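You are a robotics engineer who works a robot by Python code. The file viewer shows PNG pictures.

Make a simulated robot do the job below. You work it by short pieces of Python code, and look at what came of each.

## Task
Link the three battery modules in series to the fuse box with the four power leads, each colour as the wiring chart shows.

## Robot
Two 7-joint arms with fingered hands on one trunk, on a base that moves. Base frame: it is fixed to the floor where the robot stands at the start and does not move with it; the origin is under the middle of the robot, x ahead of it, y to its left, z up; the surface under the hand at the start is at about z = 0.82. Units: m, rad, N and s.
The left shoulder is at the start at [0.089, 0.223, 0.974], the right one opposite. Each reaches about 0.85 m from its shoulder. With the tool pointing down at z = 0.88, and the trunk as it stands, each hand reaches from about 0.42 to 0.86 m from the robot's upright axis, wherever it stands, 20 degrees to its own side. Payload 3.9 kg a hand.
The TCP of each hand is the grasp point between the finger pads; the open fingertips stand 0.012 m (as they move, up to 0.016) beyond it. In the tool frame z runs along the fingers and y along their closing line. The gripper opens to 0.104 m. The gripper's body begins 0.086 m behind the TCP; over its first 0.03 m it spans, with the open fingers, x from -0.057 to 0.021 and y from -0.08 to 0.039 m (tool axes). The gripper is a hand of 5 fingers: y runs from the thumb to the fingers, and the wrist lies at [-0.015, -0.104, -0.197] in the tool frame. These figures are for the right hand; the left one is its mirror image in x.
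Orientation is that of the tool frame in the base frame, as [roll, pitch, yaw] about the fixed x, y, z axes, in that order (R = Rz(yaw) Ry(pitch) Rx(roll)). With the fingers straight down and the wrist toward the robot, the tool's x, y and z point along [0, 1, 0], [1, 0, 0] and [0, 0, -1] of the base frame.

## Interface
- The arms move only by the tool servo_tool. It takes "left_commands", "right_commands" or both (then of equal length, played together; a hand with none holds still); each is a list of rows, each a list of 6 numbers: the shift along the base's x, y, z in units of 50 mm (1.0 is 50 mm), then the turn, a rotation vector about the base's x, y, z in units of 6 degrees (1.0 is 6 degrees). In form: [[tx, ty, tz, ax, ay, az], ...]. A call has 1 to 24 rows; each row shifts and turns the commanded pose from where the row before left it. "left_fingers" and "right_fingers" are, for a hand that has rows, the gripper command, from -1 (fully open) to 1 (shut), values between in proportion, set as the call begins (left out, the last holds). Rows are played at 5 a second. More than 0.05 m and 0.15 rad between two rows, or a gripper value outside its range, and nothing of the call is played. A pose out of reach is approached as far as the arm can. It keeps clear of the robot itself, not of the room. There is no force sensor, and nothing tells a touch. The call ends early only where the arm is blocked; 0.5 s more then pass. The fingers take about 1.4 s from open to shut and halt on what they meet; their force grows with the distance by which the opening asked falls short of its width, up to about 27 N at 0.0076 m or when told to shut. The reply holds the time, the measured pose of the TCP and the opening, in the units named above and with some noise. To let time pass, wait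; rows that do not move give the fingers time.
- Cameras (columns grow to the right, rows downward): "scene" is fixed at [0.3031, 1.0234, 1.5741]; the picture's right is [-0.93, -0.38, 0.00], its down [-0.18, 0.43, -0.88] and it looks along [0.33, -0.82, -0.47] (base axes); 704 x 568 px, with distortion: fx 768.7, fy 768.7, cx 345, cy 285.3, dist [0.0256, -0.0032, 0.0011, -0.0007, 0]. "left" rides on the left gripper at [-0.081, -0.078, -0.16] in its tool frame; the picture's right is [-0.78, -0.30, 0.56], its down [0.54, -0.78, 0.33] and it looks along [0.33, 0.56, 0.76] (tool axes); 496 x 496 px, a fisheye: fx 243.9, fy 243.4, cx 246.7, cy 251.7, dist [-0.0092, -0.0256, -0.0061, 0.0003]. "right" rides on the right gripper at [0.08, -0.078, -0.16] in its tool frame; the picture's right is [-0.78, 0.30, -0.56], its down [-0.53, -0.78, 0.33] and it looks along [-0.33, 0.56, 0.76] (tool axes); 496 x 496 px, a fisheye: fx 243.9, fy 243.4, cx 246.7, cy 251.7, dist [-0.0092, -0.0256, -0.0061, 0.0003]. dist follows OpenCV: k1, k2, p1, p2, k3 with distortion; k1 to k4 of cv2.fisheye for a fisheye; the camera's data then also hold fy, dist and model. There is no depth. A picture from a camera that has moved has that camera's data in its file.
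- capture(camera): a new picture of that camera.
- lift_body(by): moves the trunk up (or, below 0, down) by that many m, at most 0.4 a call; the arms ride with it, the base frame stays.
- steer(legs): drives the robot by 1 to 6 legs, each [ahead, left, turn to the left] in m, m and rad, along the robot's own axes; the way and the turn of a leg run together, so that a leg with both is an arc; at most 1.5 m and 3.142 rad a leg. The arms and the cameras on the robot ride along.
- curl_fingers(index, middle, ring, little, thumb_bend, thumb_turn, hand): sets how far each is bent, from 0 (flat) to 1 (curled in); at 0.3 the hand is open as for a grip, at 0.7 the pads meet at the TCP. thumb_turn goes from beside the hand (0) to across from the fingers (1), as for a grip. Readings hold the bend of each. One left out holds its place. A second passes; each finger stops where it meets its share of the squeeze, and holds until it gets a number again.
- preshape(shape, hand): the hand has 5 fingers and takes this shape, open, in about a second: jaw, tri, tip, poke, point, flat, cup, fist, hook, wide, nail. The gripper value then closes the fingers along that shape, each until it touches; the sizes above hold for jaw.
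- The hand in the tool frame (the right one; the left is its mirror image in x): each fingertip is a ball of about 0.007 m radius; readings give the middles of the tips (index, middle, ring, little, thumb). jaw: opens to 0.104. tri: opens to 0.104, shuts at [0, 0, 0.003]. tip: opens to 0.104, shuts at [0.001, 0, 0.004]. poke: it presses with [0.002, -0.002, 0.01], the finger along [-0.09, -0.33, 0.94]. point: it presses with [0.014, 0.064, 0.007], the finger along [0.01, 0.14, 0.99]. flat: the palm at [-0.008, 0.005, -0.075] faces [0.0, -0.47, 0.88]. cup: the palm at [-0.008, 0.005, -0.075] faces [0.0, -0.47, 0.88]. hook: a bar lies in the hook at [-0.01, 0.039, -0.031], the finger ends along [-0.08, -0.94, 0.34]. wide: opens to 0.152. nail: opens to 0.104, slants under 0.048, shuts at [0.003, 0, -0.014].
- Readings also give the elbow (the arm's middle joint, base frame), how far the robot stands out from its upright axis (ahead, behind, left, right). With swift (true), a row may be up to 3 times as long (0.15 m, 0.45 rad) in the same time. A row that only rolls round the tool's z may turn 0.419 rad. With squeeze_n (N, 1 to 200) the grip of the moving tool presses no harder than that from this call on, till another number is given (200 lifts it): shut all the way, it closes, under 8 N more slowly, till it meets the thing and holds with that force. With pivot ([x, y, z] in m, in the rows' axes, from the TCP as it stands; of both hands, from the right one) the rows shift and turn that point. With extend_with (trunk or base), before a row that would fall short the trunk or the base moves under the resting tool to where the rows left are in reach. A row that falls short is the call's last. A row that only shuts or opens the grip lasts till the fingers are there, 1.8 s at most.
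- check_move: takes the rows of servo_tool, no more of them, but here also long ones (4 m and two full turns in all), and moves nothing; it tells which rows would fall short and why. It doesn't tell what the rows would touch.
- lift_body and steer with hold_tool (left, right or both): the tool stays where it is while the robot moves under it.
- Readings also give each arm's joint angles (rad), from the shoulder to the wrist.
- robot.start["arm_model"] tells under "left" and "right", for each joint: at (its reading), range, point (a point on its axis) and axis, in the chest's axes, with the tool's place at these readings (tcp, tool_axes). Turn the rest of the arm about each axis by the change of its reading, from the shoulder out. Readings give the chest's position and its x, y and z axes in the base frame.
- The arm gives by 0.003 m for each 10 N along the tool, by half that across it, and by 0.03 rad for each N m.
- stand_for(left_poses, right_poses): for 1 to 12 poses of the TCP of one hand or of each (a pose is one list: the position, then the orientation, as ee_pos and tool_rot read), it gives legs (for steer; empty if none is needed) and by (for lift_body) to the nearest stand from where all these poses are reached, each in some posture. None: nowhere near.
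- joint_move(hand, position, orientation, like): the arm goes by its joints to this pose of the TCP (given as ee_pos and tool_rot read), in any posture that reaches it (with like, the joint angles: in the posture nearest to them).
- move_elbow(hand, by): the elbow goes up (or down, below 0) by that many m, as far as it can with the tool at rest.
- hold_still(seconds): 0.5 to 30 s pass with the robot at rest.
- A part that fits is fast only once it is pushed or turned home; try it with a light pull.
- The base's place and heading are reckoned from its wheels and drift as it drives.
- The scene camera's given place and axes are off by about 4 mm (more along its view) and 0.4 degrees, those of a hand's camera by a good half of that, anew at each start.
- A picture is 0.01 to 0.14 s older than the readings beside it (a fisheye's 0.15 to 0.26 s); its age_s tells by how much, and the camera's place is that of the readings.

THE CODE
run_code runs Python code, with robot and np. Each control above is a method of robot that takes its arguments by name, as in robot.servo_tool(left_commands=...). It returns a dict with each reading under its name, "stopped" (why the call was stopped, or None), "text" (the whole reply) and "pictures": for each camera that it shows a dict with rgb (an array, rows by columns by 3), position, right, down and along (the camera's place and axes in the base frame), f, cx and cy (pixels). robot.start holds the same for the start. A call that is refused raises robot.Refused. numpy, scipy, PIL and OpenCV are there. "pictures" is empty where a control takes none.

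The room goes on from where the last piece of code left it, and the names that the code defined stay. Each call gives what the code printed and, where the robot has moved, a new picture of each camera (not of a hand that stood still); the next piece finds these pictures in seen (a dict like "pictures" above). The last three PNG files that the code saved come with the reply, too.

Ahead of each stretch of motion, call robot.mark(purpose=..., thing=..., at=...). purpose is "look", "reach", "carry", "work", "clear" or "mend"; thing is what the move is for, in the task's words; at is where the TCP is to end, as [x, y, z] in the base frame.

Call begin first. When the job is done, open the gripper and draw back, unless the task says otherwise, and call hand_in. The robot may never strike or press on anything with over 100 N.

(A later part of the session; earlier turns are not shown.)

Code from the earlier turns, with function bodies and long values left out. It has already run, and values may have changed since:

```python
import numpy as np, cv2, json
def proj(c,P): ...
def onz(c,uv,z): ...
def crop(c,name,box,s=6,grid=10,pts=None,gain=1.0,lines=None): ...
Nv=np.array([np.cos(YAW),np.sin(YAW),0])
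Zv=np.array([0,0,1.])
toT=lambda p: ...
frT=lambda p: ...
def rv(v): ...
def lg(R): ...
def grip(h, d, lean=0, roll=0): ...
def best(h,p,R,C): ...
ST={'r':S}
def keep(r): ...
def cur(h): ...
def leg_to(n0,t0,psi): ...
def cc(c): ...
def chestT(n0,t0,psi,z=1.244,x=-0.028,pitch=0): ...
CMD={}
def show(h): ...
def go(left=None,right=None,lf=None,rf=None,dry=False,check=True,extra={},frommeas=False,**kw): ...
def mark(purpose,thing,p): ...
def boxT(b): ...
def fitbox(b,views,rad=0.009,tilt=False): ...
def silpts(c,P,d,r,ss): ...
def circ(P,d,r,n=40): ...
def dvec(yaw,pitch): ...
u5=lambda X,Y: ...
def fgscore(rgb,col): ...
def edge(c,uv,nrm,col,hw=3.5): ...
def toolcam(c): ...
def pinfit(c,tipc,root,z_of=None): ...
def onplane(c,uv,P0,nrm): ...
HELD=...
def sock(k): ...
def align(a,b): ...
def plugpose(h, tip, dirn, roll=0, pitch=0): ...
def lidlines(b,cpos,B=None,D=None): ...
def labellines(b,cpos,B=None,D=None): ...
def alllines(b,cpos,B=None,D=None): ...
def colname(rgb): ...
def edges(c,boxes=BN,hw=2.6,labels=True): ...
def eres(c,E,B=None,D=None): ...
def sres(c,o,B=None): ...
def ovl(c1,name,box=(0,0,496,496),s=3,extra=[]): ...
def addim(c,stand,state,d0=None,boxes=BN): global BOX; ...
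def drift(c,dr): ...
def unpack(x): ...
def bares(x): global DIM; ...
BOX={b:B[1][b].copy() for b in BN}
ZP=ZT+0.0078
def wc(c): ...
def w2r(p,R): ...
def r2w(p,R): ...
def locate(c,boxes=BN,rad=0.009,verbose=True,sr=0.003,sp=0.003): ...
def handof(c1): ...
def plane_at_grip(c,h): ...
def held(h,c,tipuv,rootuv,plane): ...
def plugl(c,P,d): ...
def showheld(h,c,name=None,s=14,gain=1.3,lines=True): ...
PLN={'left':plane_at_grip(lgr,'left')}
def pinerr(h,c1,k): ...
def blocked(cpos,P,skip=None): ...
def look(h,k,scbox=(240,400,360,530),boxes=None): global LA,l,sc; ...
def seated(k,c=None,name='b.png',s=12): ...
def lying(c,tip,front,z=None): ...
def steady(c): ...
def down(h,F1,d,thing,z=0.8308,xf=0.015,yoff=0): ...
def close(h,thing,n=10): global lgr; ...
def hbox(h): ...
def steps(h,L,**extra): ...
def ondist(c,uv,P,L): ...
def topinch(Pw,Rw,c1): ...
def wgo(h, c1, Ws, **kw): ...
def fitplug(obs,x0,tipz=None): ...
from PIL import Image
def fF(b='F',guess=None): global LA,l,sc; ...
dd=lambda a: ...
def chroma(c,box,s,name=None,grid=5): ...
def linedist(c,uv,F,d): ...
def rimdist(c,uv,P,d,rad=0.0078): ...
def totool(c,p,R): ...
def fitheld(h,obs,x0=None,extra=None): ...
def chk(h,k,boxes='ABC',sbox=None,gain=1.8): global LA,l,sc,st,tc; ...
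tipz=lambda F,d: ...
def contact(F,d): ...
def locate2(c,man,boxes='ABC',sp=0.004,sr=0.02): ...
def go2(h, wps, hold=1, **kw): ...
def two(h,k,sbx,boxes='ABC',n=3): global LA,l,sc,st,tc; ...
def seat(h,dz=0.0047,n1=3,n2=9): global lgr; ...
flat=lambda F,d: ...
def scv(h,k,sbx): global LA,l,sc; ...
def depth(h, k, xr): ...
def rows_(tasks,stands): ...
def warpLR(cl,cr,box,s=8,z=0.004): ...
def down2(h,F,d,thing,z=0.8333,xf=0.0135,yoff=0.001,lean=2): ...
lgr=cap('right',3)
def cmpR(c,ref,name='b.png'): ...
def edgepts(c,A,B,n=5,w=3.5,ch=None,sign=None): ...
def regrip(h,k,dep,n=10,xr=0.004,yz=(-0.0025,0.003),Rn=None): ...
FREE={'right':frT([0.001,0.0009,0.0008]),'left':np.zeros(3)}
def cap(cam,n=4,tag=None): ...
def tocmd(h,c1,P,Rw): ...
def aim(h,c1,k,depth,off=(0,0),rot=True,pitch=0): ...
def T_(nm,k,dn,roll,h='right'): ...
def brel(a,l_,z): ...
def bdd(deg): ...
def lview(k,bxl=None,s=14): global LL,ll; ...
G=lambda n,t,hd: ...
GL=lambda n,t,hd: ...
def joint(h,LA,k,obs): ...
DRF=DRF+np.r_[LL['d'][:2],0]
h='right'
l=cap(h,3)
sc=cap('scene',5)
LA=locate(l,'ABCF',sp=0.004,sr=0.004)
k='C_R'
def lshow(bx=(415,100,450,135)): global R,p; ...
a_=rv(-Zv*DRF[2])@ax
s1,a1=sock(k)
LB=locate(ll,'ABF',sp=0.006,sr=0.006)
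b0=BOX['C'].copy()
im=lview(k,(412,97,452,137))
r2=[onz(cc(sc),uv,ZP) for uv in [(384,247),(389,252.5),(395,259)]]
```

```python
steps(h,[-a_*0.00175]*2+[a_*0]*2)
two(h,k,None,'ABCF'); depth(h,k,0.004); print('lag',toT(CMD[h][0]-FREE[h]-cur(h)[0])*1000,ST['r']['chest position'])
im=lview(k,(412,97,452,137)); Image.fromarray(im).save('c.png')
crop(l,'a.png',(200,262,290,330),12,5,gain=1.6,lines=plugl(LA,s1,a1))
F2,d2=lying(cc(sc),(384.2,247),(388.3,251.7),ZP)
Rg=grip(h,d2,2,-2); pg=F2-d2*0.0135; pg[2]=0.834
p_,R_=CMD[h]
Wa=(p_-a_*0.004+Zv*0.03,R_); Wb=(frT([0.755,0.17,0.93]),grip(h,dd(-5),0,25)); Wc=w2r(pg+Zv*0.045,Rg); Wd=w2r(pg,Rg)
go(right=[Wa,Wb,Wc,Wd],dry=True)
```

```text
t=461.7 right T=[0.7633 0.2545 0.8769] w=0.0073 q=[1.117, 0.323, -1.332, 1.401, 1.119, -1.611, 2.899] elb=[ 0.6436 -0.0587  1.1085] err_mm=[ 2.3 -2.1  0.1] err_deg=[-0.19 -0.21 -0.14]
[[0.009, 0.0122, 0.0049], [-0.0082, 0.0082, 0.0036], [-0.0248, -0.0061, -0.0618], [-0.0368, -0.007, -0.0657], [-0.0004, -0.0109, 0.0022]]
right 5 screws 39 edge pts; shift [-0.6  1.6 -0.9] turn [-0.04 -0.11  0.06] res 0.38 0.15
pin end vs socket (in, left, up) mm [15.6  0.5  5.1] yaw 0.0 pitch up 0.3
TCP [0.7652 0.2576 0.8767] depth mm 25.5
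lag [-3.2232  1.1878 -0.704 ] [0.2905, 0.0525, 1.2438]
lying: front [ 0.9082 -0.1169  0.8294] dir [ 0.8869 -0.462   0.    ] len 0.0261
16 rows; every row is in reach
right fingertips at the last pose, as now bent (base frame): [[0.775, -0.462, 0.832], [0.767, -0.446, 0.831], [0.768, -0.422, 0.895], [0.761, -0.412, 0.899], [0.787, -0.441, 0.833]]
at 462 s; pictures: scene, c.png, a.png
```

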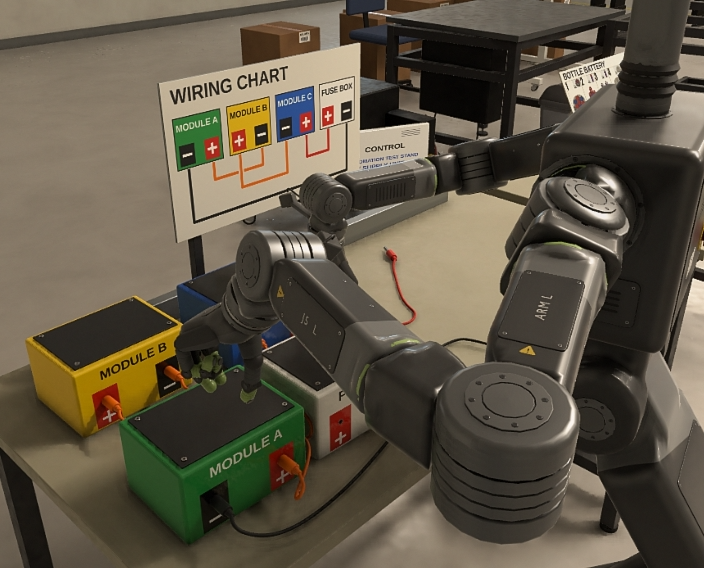

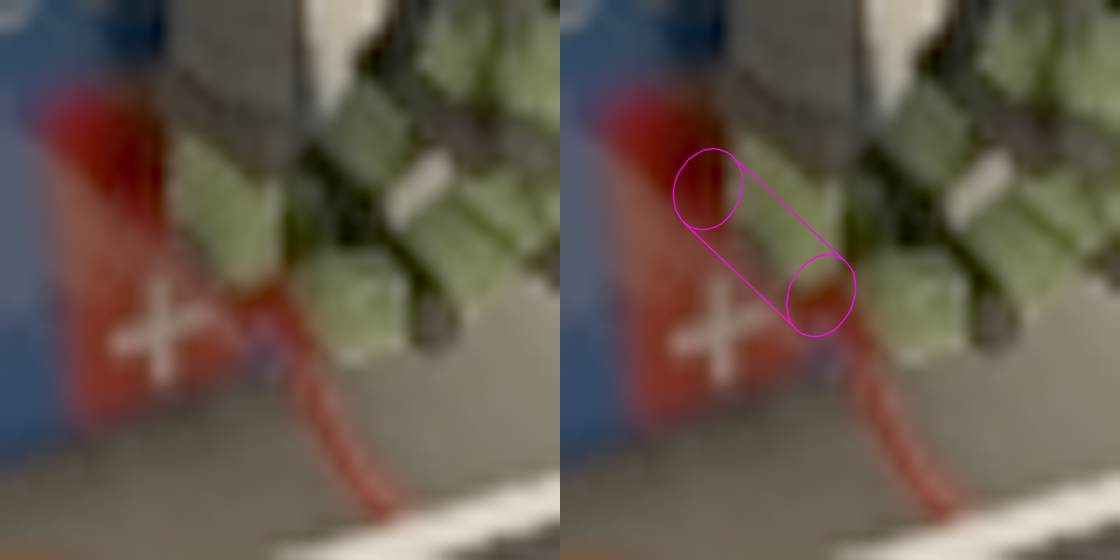

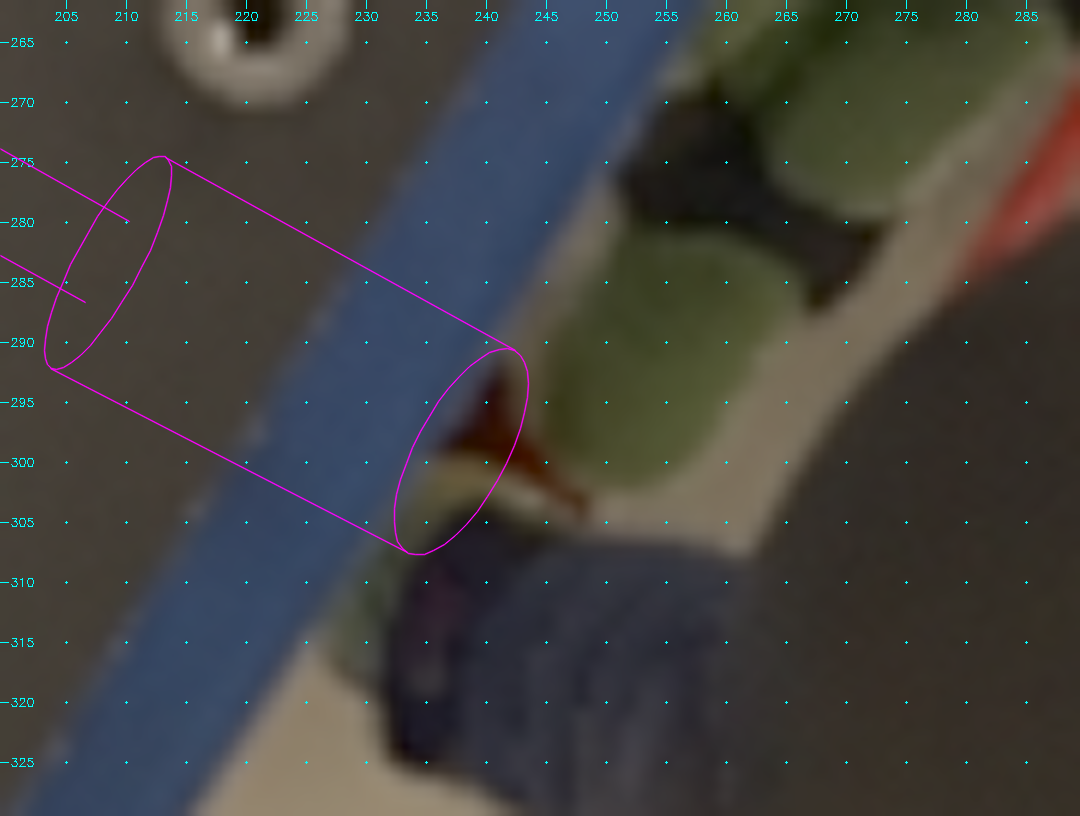

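```python
p_,R_=CMD[h]
mark('clear','red plug in module C +',p_-R_[:,2]*0.035)
keep(robot.servo_tool(right_commands=[[0]*6]*3,right_fingers=0.38))
Wa=(p_-a_*0.002-R_[:,2]*0.035,R_); Wb=(frT([0.76,0.16,0.935]),grip(h,dd(-5),0,25)); Wc=w2r(pg+Zv*0.035,Rg)
mark('reach','second plug of the red lead',Wd[0])
go2(h,[Wa,Wb,Wc],hold=3,v=0.03,blend=0.02)
c=cap(h,3); crop(c,'a.png',(165,235,285,335),9,5,gain=1.3,lines=plugl(steady(c),F2,d2))
im=lview(k,(410,97,450,137)); Image.fromarray(im).save('c.png')
```

```text
t=467.6 right T=[ 0.8912 -0.1139  0.8682] w=0.0314 q=[1.243, 0.492, -1.492, 0.656, 1.019, -1.819, 2.498] elb=[ 0.6526 -0.1066  1.1495] err_mm=[-0.4 -0.3 -0.8] err_deg=[0.02 0.11 0.14]
at 468 s; pictures: scene, right, a.png, c.png
```

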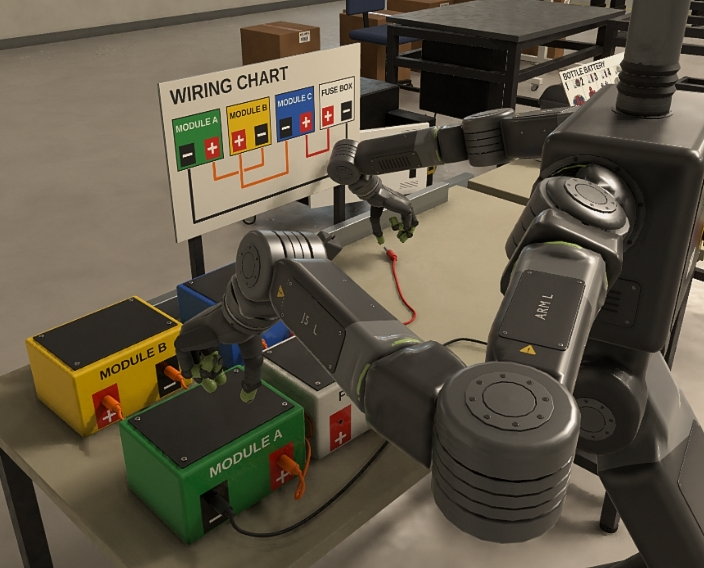

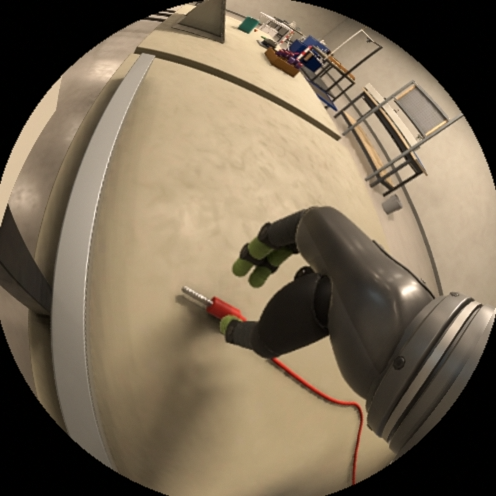

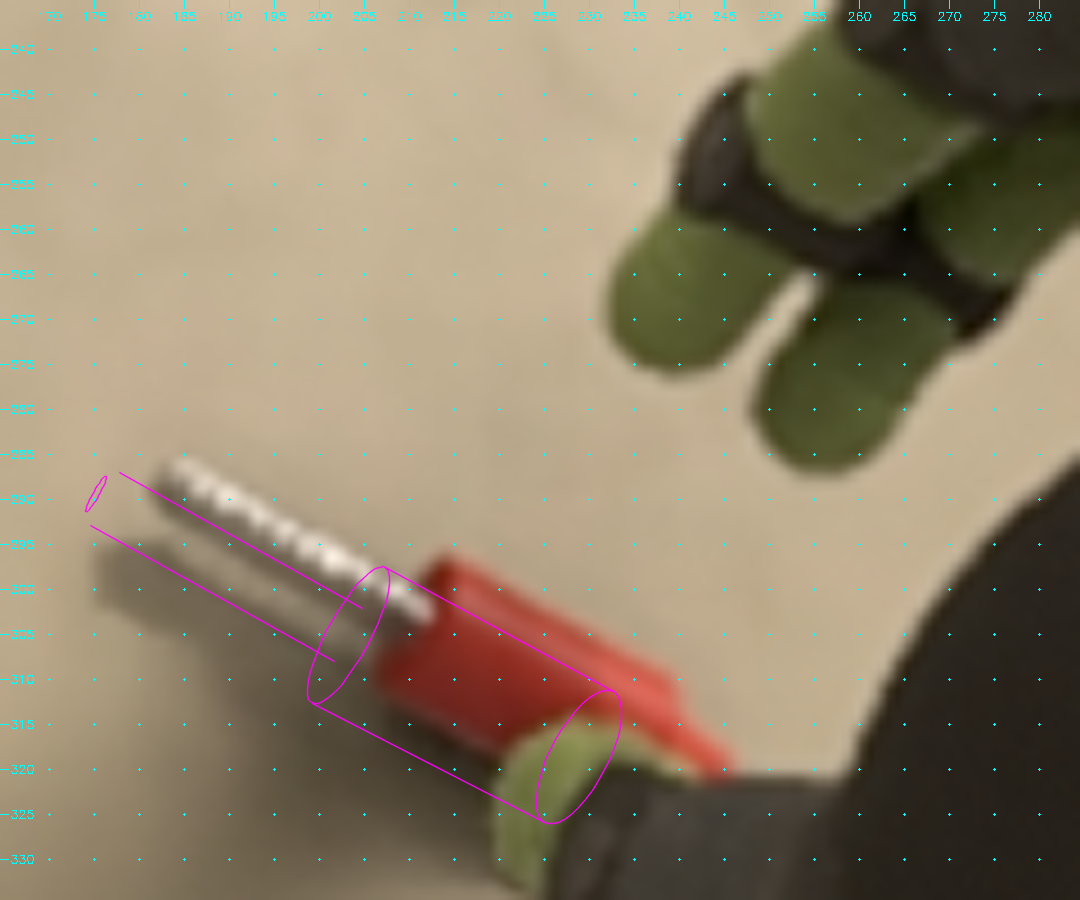

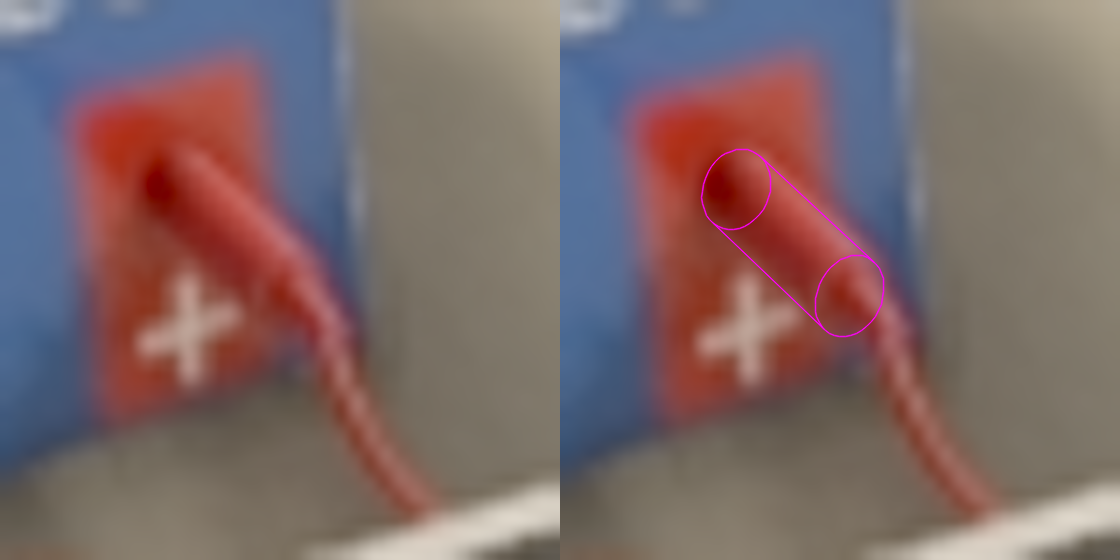

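```python
F2,d2=lying(steady(c),(182.3,287.8),(210,303),z=ZP+0.0012)
c=down2(h,F2,d2,'second plug of the red lead',z=0.8355,yoff=0.002)
crop(c,'a.png',(165,245,285,345),9,5,gain=1.3,lines=plugl(steady(c),F2,d2))
```

```text
lying: front [ 0.9005 -0.118   0.8306] dir [ 0.8915 -0.4531  0.    ] len 0.029
t=469.1 right T=[ 0.8862 -0.1134  0.8356] w=0.0314 q=[1.19, 0.456, -1.489, 0.588, 1.0, -1.752, 2.487] elb=[ 0.6474 -0.0979  1.1333] err_mm=[-1.3  0.2  0.1] err_deg=[-0.06  0.09 -0.21]
z [ 0.8866 -0.1141  0.836 ]
at 469 s; pictures: scene, right, a.png
```

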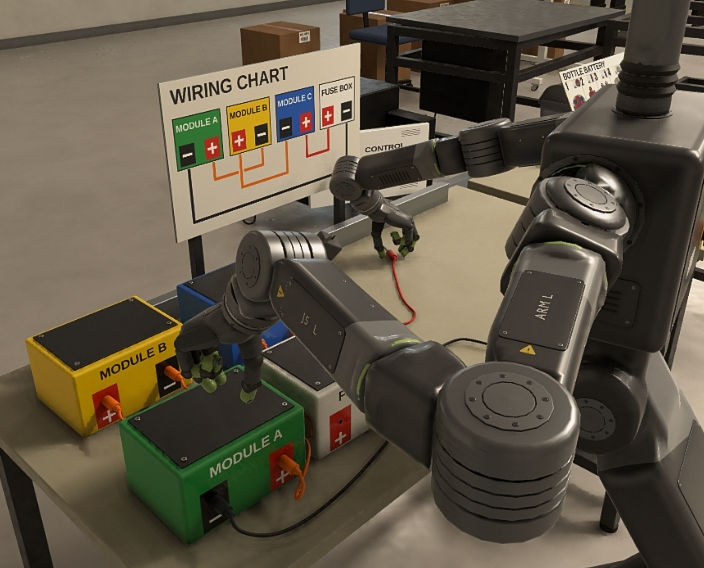

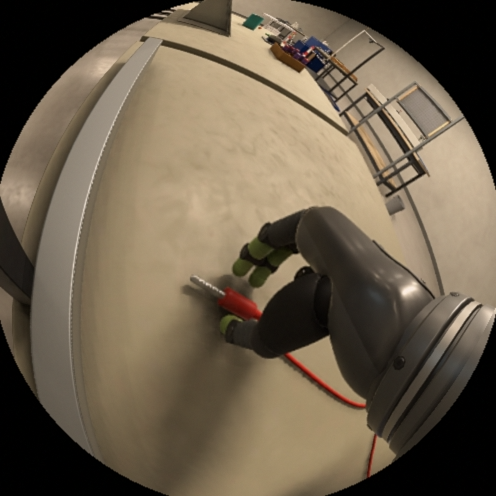

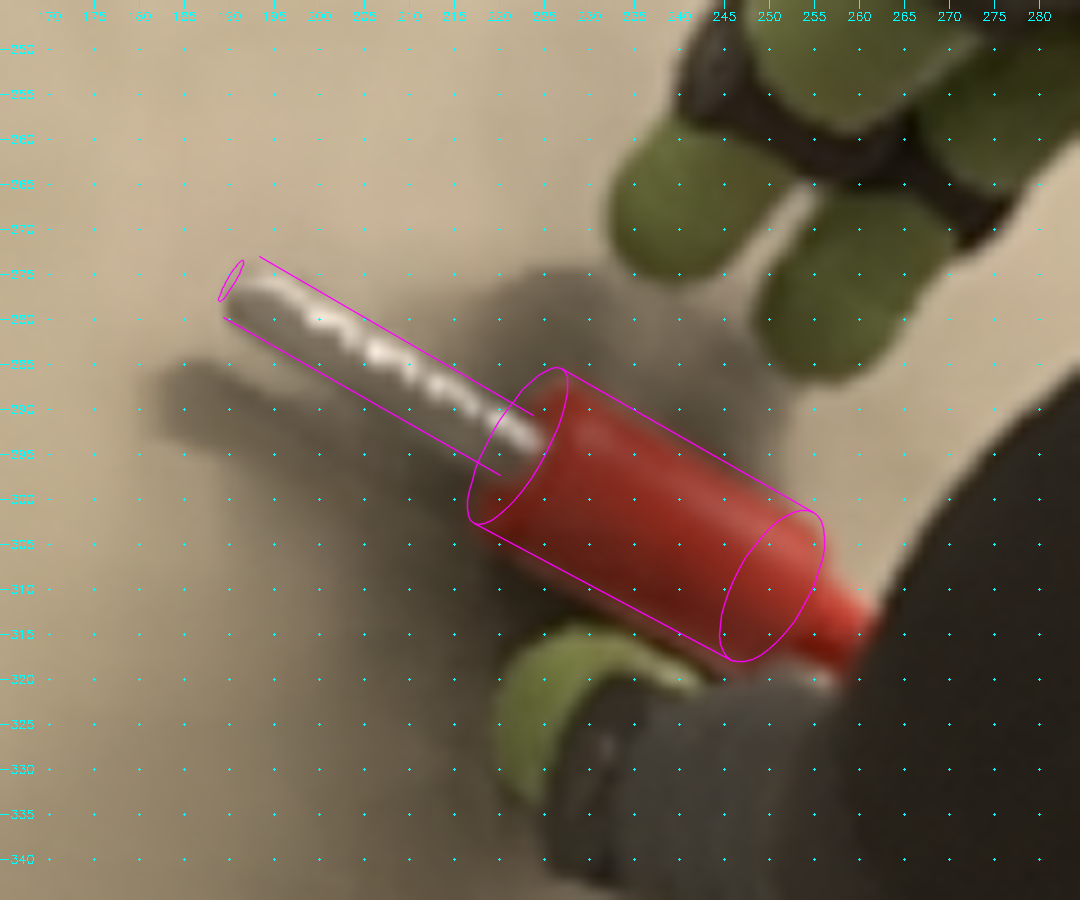

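```python
p,R=CMD[h]
pg=p-Zv*0.0022-R[:,1]*0.001
steps(h,[pg-p,Zv*0])
seat(h,0.003)
crop(lgr,'a.png',(165,245,285,345),9,5,gain=1.3)
print(toT(cur(h)[0]),toT(CMD[h][0]))
```

```text
t=469.6 right T=[ 0.8894 -0.1143  0.8338] w=0.0314 q=[1.187, 0.442, -1.489, 0.559, 0.998, -1.742, 2.475] elb=[ 0.6471 -0.0926  1.1306] err_mm=[ 1.4 -1.6  0.5] err_deg=[-0.06  0.09 -0.21]
closed 471.0 0.0098 [[0.0091, 0.013, 0.0057], [-0.0085, 0.0145, 0.0038], [-0.0001, -0.0136, 0.0036]]
t=471.7 right T=[ 0.8877 -0.1141  0.8327] w=0.01 q=[1.187, 0.433, -1.489, 0.541, 0.997, -1.737, 2.471] elb=[ 0.6486 -0.0908  1.1286] err_mm=[-0.3 -1.4  2.4] err_deg=[-0.04  0.01 -0.32]
pressed [[0.0091, 0.013, 0.0057], [-0.0085, 0.0145, 0.0038], [-0.0001, -0.0136, 0.0036]]
t=472.6 right T=[ 0.8875 -0.1137  0.8323] w=0.0108 q=[1.187, 0.435, -1.487, 0.55, 0.997, -1.738, 2.475] elb=[ 0.6493 -0.0885  1.1287] err_mm=[-0.5 -0.9  2. ] err_deg=[-0.16  0.01 -0.1 ]
tight [[0.0089, 0.0133, 0.0041], [-0.009, 0.013, 0.0026], [0.0004, -0.0134, 0.0031]]
[ 0.8875 -0.1137  0.8323] [ 0.888  -0.1127  0.8303]
at 473 s; pictures: scene, right, a.png
```

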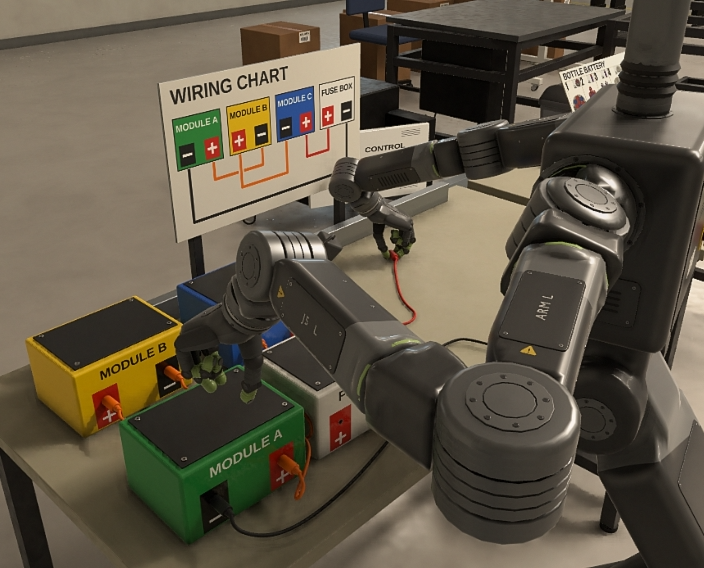

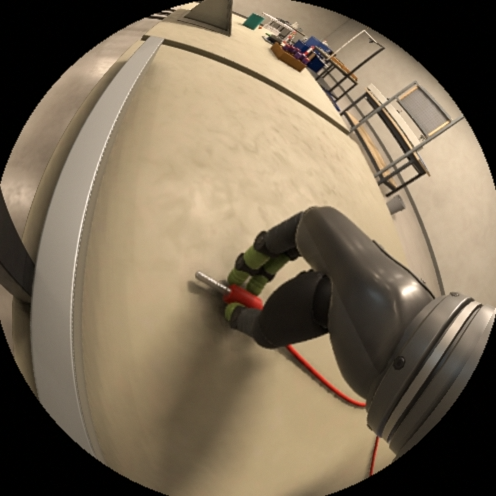

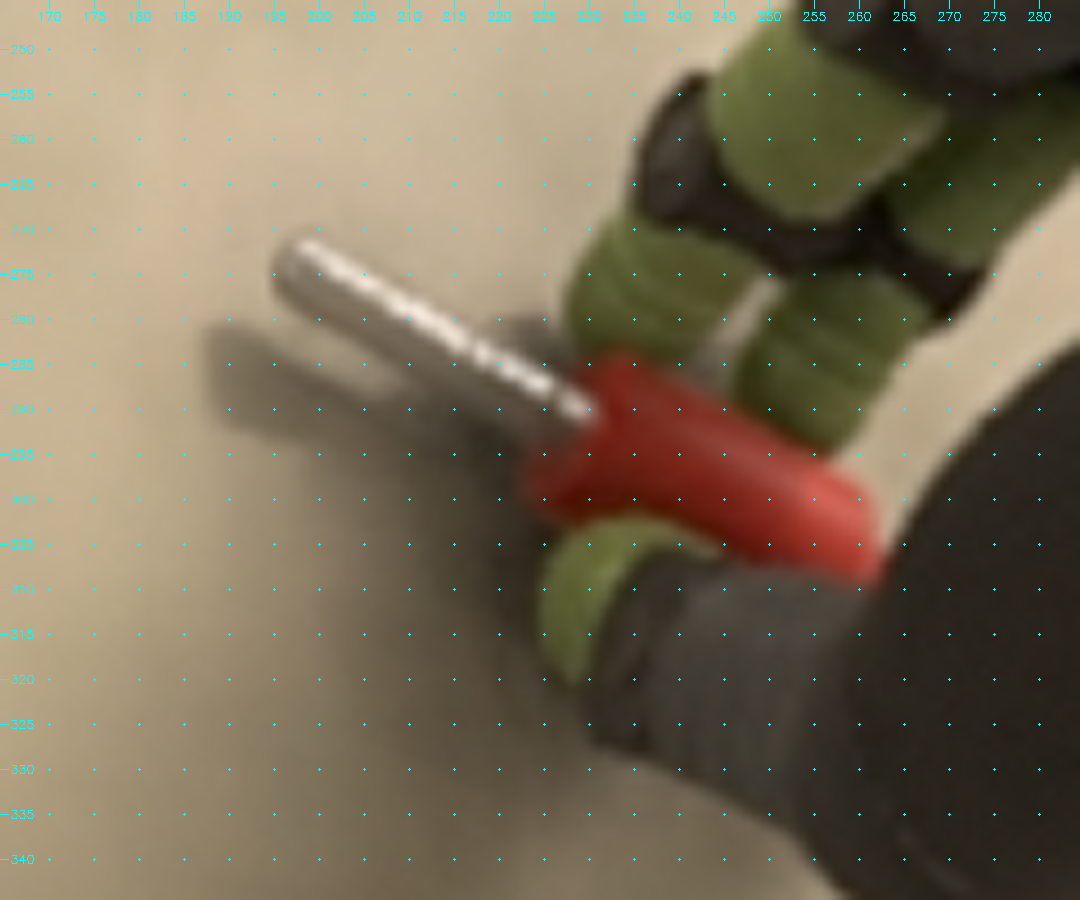

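```python
tc=toolcam(lgr); ft=np.array(ST['r'][h+'_fingertips'])[[0,1,4]]; pl=PLN[h]
ec=edgepts(lgr,(237,285),(258,296),5,3,ch=(1,-1,0)); eb=edgepts(lgr,(199,279.5),(210,285.5),3,2.5)
obs=[(tc,'tip',(195.6,273.6),0.7),(tc,'root',(228.3,291),0.7),(tc,'rrim',(262,301),0.8)]+[(tc,'body',e,0.6) for e in ec]+[(tc,'pin',e,1) for e in eb]
HELD[h]=H=fitheld(h,obs,None,extra=lambda F,d:contact(F,d)+flat(F,d))
crop(lgr,'a.png',(180,262,275,330),12,5,gain=1.3,lines=plugl(tc,H['F'],H['d']))
Fn=BOX['F'].copy(); BOX['F']=Fn+np.r_[Nv[:2]*0.057,0]
tasks=[T_('F+pre','F_L',-0.055,33),T_('F+in','F_L',-0.022,33),T_('F+pre25','F_L',-0.055,22),T_('F+in25','F_L',-0.022,22)]
BOX['F']=Fn
def Rpush(tilt,hd=0):
    R=grip('left',dd(hd-90),0,0); return rv(dd(hd+90)*np.radians(-tilt))@R
print(toT(Rpush(45)[:,2]),toT(Rpush(45)[:,1]))
tasks+=[('push0','left',[0.49,0.372,0.865],Rpush(40)),('push1','left',[0.57,0.372,0.865],Rpush(40)),('push0b','left',[0.49,0.372,0.865],Rpush(40,-30)),('push1b','left',[0.57,0.372,0.865],Rpush(40,-30))]
rows_(tasks,[(n0,t0,ps) for n0 in (0.05,0.1,0.15) for t0 in (0.3,0.4,0.5) for ps in (-10,0,15)])
```

```text
F [11.3015  0.1139  2.8728] d [ 0.9987 -0.0139  0.0488] pitch 2.8 tip [40.2641 -0.2884  4.2885] sd [0.4748 0.712  1.331 ] res [ 0.3 -0.1 -0.7  0.6  0.1 -0.2  0.1  0.2  0.  -0.1  0.2  0.   0.1  0.6 -0.5  0.4 -0.4]
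[ 0.7071 -0.     -0.7071] [0.7071 0.     0.7071]
['F+pre', 'F+in', 'F+pre25', 'F+in25', 'push0', 'push1', 'push0b', 'push1b']
(0.05, 0.3, -10) [ 0.01 -0.15 -0.24 -1.    0.5   0.69  0.49  0.71]
(0.05, 0.3, 0) [ 0.25  0.19  0.09 -0.03  0.59  0.81  0.59  0.83]
(0.05, 0.3, 15) [0.17 0.25 0.12 0.2  0.73 0.66 0.76 0.83]
(0.05, 0.4, -10) [0.34 0.27 0.21 0.12 0.55 0.72 0.58 0.79]
(0.05, 0.4, 0) [0.29 0.37 0.24 0.32 0.6  0.62 0.68 0.87]
(0.05, 0.4, 15) [0.18 0.23 0.09 0.16 0.48 0.38 0.72 0.6 ]
(0.05, 0.5, -10) [0.42 0.51 0.35 0.43 0.44 0.48 0.76 0.77]
(0.05, 0.5, 0) [0.34 0.4  0.26 0.34 0.35 0.31 0.65 0.59]
(0.05, 0.5, 15) [0.24 0.3  0.15 0.21 0.17 0.07 0.45 0.33]
(0.1, 0.3, -10) [ 0.12  0.06 -0.04 -0.13  0.42  0.57  0.39  0.57]
(0.1, 0.3, 0) [0.19 0.25 0.15 0.13 0.49 0.67 0.47 0.67]
(0.1, 0.3, 15) [0.07 0.15 0.01 0.08 0.6  0.73 0.61 0.86]
(0.1, 0.4, -10) [0.26 0.33 0.2  0.25 0.53 0.63 0.47 0.65]
(0.1, 0.4, 0) [0.19 0.24 0.11 0.18 0.5  0.64 0.56 0.76]
(0.1, 0.4, 15) [ 0.09  0.13 -0.02  0.06  0.52  0.45  0.69  0.68]
(0.1, 0.5, -10) [0.31 0.39 0.24 0.32 0.34 0.47 0.66 0.78]
(0.1, 0.5, 0) [0.24 0.3  0.16 0.22 0.35 0.34 0.67 0.63]
(0.1, 0.5, 15) [0.16 0.2  0.06 0.11 0.19 0.14 0.5  0.41]
(0.15, 0.3, -10) [ 0.15  0.15  0.04 -0.    0.36  0.47  0.31  0.45]
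(0.15, 0.3, 0) [0.09 0.17 0.03 0.11 0.41 0.55 0.37 0.54]
(0.15, 0.3, 15) [ 0.15  0.05  0.09 -0.02  0.5   0.68  0.48  0.7 ]
(0.15, 0.4, -10) [0.16 0.22 0.07 0.16 0.51 0.54 0.39 0.53]
(0.15, 0.4, 0) [ 0.1   0.14 -0.01  0.07  0.47  0.58  0.46  0.63]
(0.15, 0.4, 15) [0.2  0.06 0.15 0.03 0.5  0.5  0.57 0.75]
(0.15, 0.5, -10) [0.21 0.29 0.13 0.19 0.23 0.4  0.59 0.72]
(0.15, 0.5, 0) [0.16 0.21 0.06 0.11 0.26 0.36 0.65 0.66]
(0.15, 0.5, 15) [0.13 0.12 0.13 0.01 0.2  0.18 0.54 0.47]
at 473 s; pictures: a.png
```

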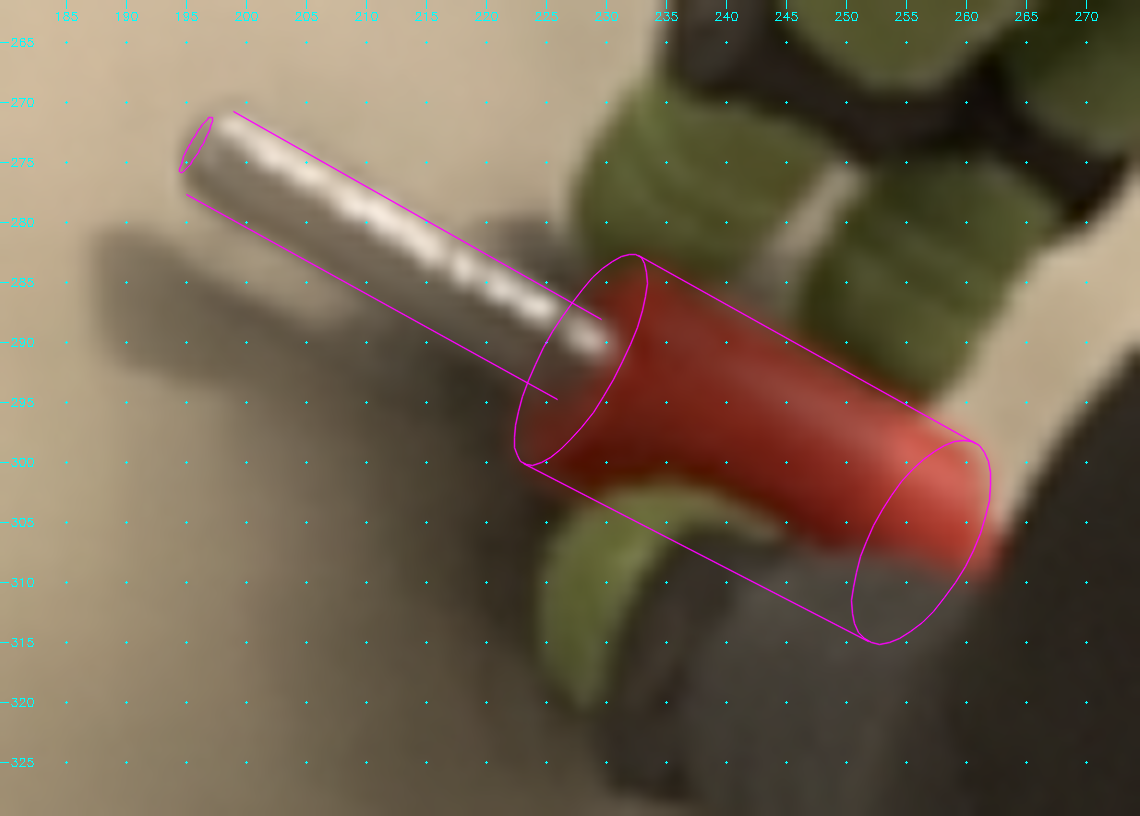

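```python
print(best('right',frT([0.505,0.18,1.0]),grip('right',dd(0),0,30),chestT(0.07,0.48,-10))[0], best('right',frT([0.53,0.18,1.0]),grip('right',dd(0),0,30),chestT(0.07,0.48,-10))[0])
p,R=CMD[h]
Wc=(brel(0.50,-0.22,1.0),grip(h,bdd(10),0,30))
print(toT(Wc[0]))
mark('carry','second red plug to fuse box +',Wc[0])
r=go(right=[(p+Zv*0.03,R),Wc],v=0.03,blend=0.02)
print(ST['r'][h+'_fingertips'])
lg_=leg_to(0.07,0.48,-10); print(lg_)
```

```text
0.5899310071298627 0.5844522755551553
[0.8161 0.0789 1.    ]
t=475.6 right T=[0.8153 0.0803 1.001 ] w=0.0107 q=[1.351, 0.744, -1.299, 1.567, 1.3, -1.761, 2.171] elb=[ 0.6367 -0.1858  1.1941] err_mm=[-0.8  1.4  1. ] err_deg=[-0.08  0.03 -0.09]
[[0.0089, 0.0133, 0.0041], [-0.0086, 0.0137, 0.0042], [-0.0248, -0.0035, -0.0653], [-0.0366, -0.0049, -0.0717], [0.0004, -0.0134, 0.0031]]
[-0.19427859224051738, 0.3277901680783865, -0.43397733615015144]
at 476 s; pictures: scene, right
```

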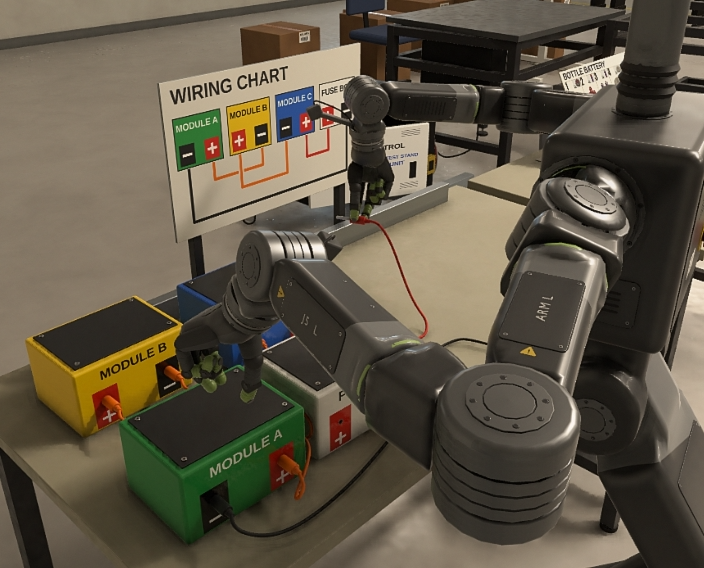

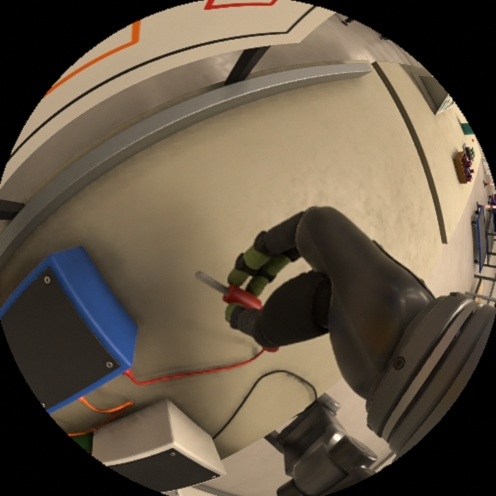

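```python
l=cap(h,3); sc=cap('scene',5); LA=locate(l,'ABCF',sp=0.004,sr=0.004); p,R=handof(LA); H=HELD[h]
tc=toolcam(l); st=totool(cc(sc),p,R); u=proj(st,H['F']); print(u)
bx=(u[0]-25,u[1]-15,u[0]+30,u[1]+15)
Image.fromarray(np.vstack([crop(sc,None,bx,20,5,gain=1.4),crop(sc,None,bx,20,5,gain=1.4,lines=plugl(st,H['F'],H['d']))])).save('b.png')
crop(l,'a.png',(180,262,275,330),12,5,gain=1.3,lines=plugl(tc,H['F'],H['d']))
side=(sc,st,l,tc)
mark('carry','second red plug to fuse box +',frT([0.525,0.177,1.0]))
r=keep(robot.steer(legs=[lg_])); print(r['stopped'],r['robot x, y, heading'])
CMD.clear()
for x in ('left','right'): CMD[x]=cur(x); show(x)
```

```text
right 4 screws 47 edge pts; shift [-0.4 -0.  -2.8] turn [-0.16 -0.21 -0.15] res 0.76 0.16
[350.9202 219.1414]
None [0.2515, 0.4106, -0.579]
t=478.5 left T=[0.477  0.7945 1.0394] w=0.0333 q=[1.943, 1.791, -1.906, 2.3, 1.26, -1.051, 0.515] elb=[0.1382 1.0225 1.2158] err_mm=[0. 0. 0.] err_deg=[0. 0. 0.]
t=478.5 right T=[0.5268 0.171  1.    ] w=0.0107 q=[1.351, 0.744, -1.299, 1.567, 1.3, -1.759, 2.173] elb=[0.2535 0.0033 1.1925] err_mm=[0. 0. 0.] err_deg=[0. 0. 0.]
at 479 s; pictures: scene, right, left, b.png, a.png
```

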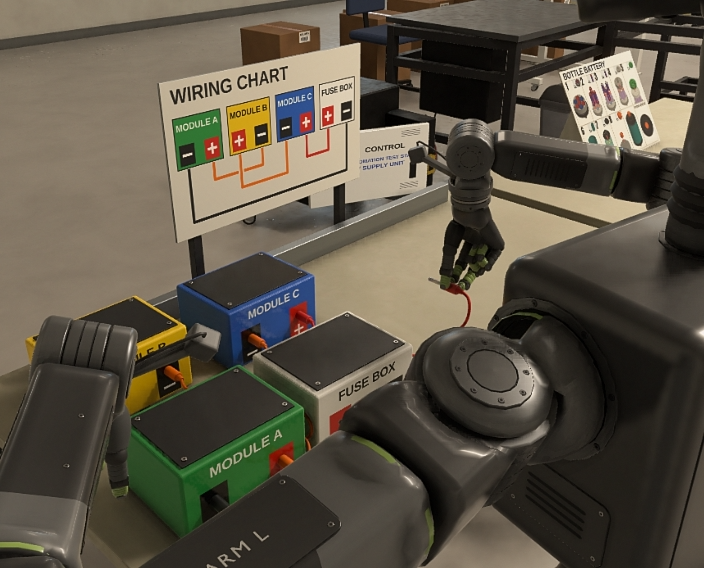

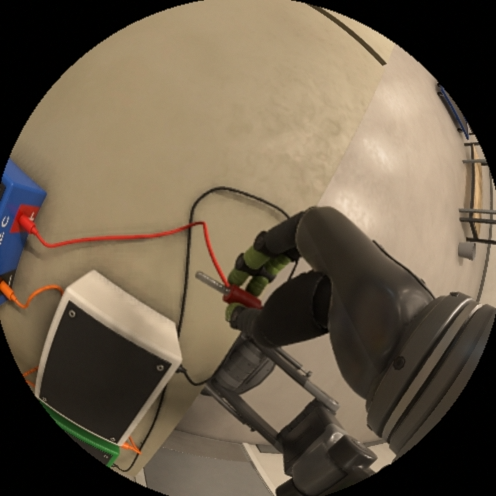

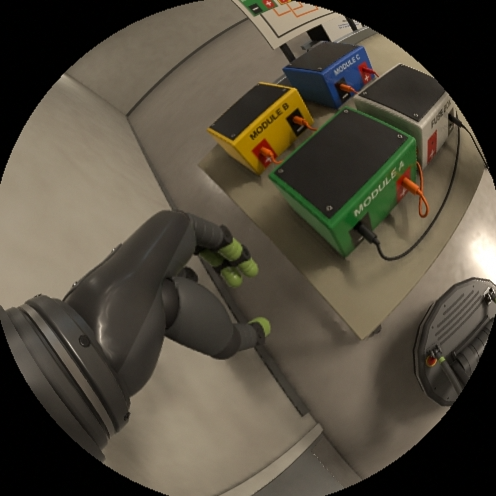

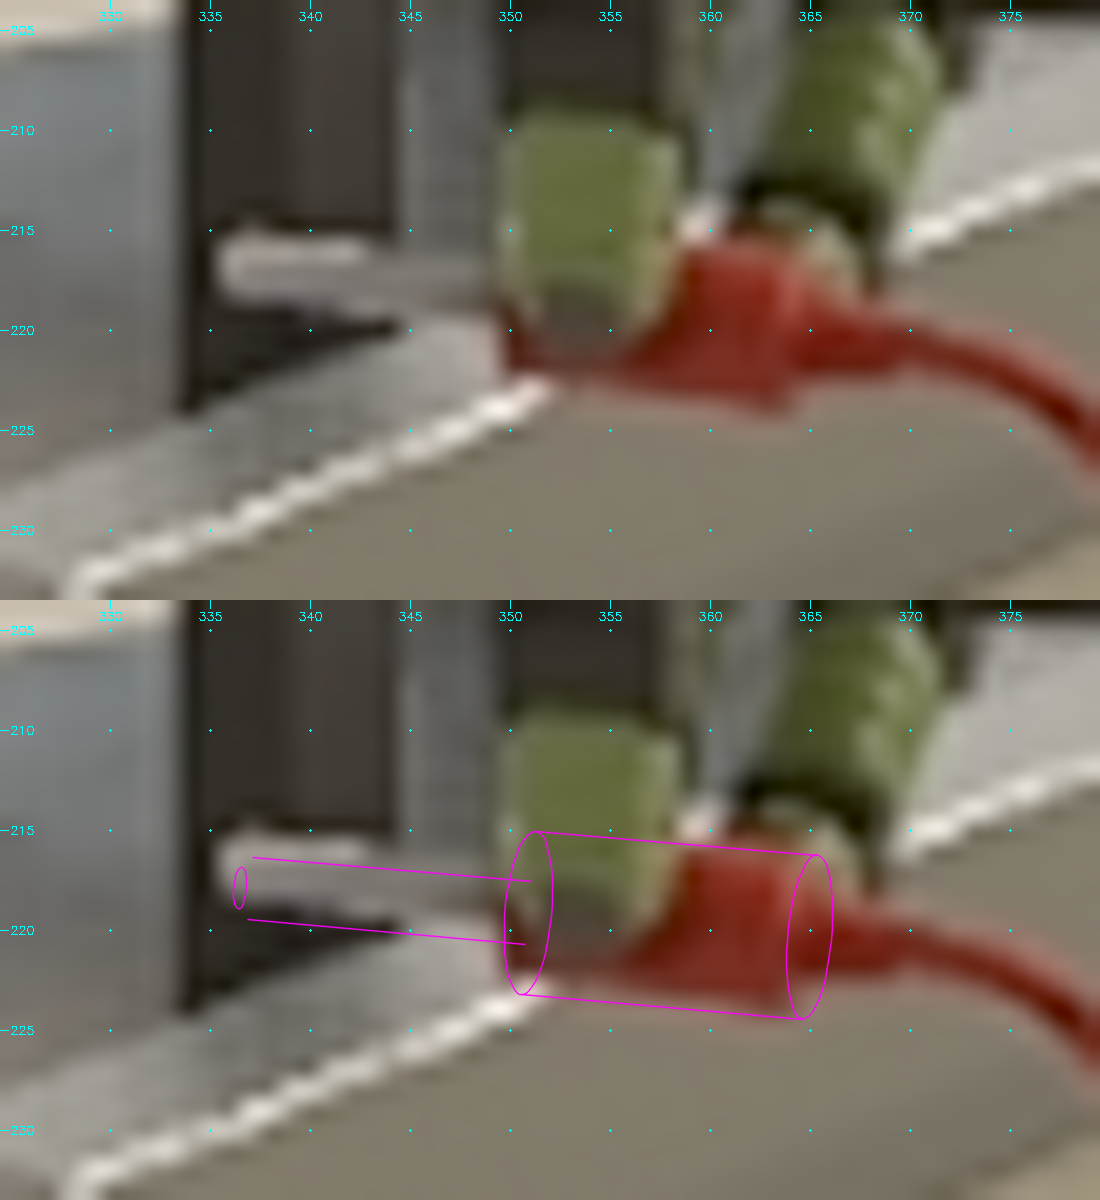

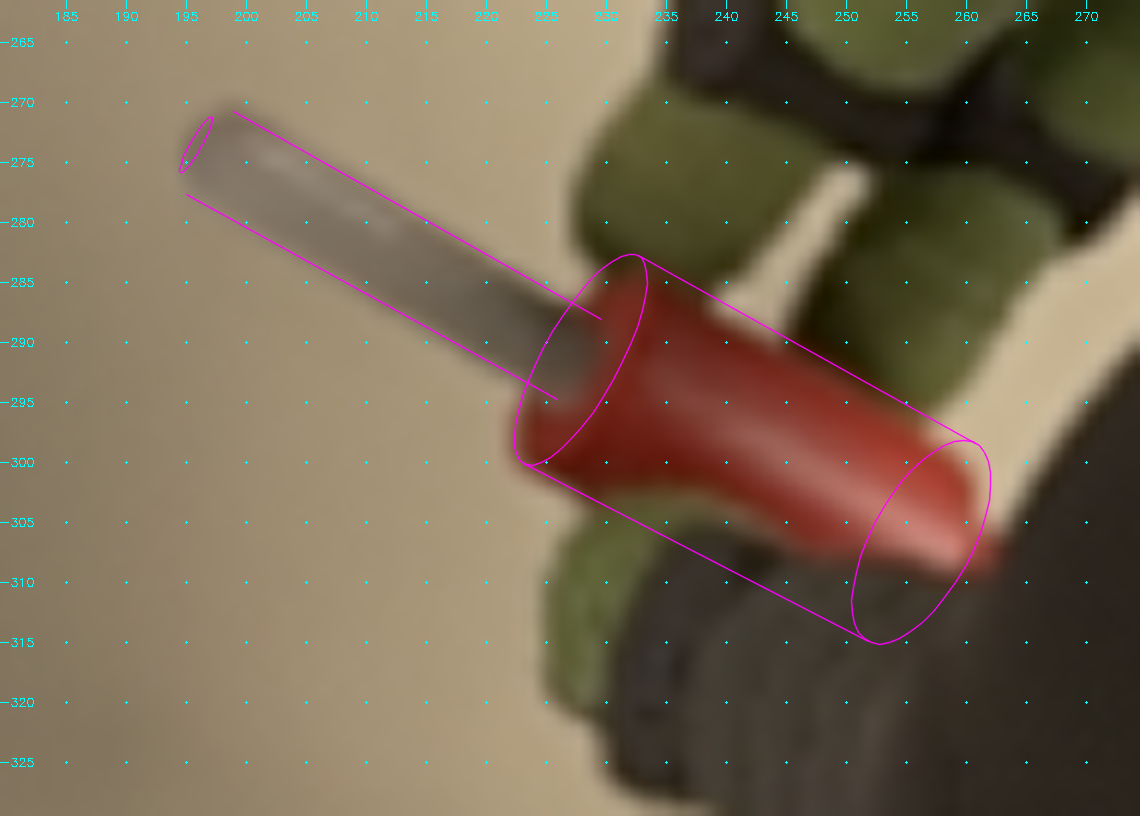

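```python
ll=cap('left',3); LL=locate(ll,'ABCF',rad=0.016,sp=0.01,sr=0.012); l=cap('right',3); LA=locate(l,'ABCF',rad=0.016,sp=0.01,sr=0.012)
print(DRF,LL['d'],LA['d'])
for b in 'ABCF': print(boxT(b))
crop(ll,'a.png',(330,60,496,280),5,20,gain=1.3)
```

```text
left 10 screws 126 edge pts; shift [-0.4 -1.1  0.9] turn [ 0.12  0.04 -0.16] res 0.82 0.08
right 3 screws 46 edge pts; shift [-3.4  1.1 -2.7] turn [ 0.3   0.18 -0.17] res 0.22 0.08
[ 0.0025 -0.0003  0.004 ] [-0.0008 -0.0009  0.0009  0.0022 -0.0001 -0.0028] [-0.0027  0.0024 -0.0027  0.006   0.0009 -0.003 ]
A: centre [0.5968 0.594 ] moved [-41.8  -0.2] mm turned -1.84
B: centre [0.8879 0.5822] moved [0. 0.] mm turned 0.00
C: centre [0.8674 0.316 ] moved [0. 0.] mm turned 0.00
F: centre [0.5931 0.3687] moved [-90.8 -11.8] mm turned -2.56
at 479 s; pictures: a.png
```

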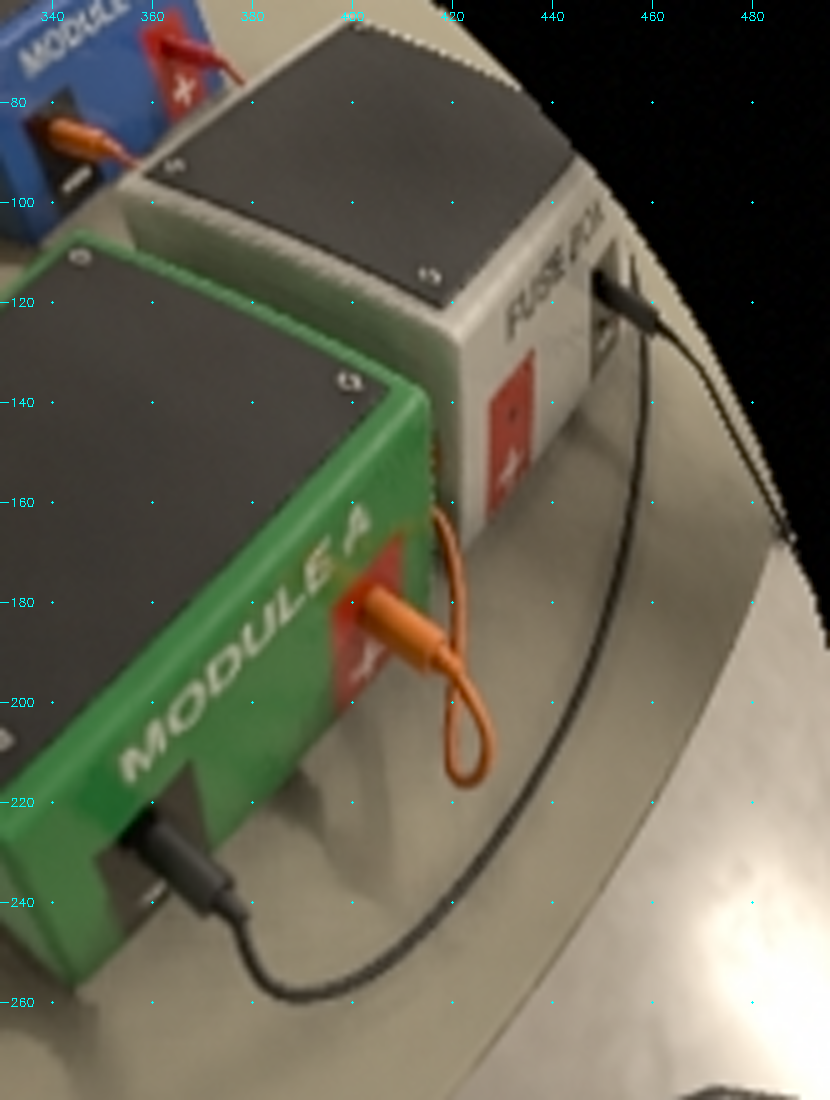

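```python
DRF=DRF+np.array([-0.0017,0.0007,-0.003])
pL,RL=CMD['left']; print(toT(-RL[:,0]))
Rp=Rpush(40,-5)
Wl=[w2r(frT([0.43,0.60,1.02]),rv(lg(Rp@RL.T)*0.5)@RL),w2r(frT([0.45,0.40,0.93]),Rp),w2r(frT([0.485,0.368,0.868]),Rp)]
go(left=Wl+[w2r(frT([0.57,0.368,0.868]),Rp)],dry=True)
```

```text
[-0.2601 -0.9649  0.037 ]
19 rows; left hand would fall short: row 3, 4, 5, 6, 7, 8, 9, 10, 11, 12, 13 (row 3: joint 4 at its end (1 is at the shoulder); short by 0.006 m and 0.017 rad; another posture of the arm reaches the last pose; with extend_with the robot looks for a place from which the rows are in reach)
left fingertips at the last pose, as now bent (base frame): [[0.681, 0.102, 0.881], [0.689, 0.117, 0.881], [0.642, 0.159, 0.907], [0.642, 0.172, 0.911], [0.651, 0.126, 0.851]]
at 479 s; pictures: scene
```

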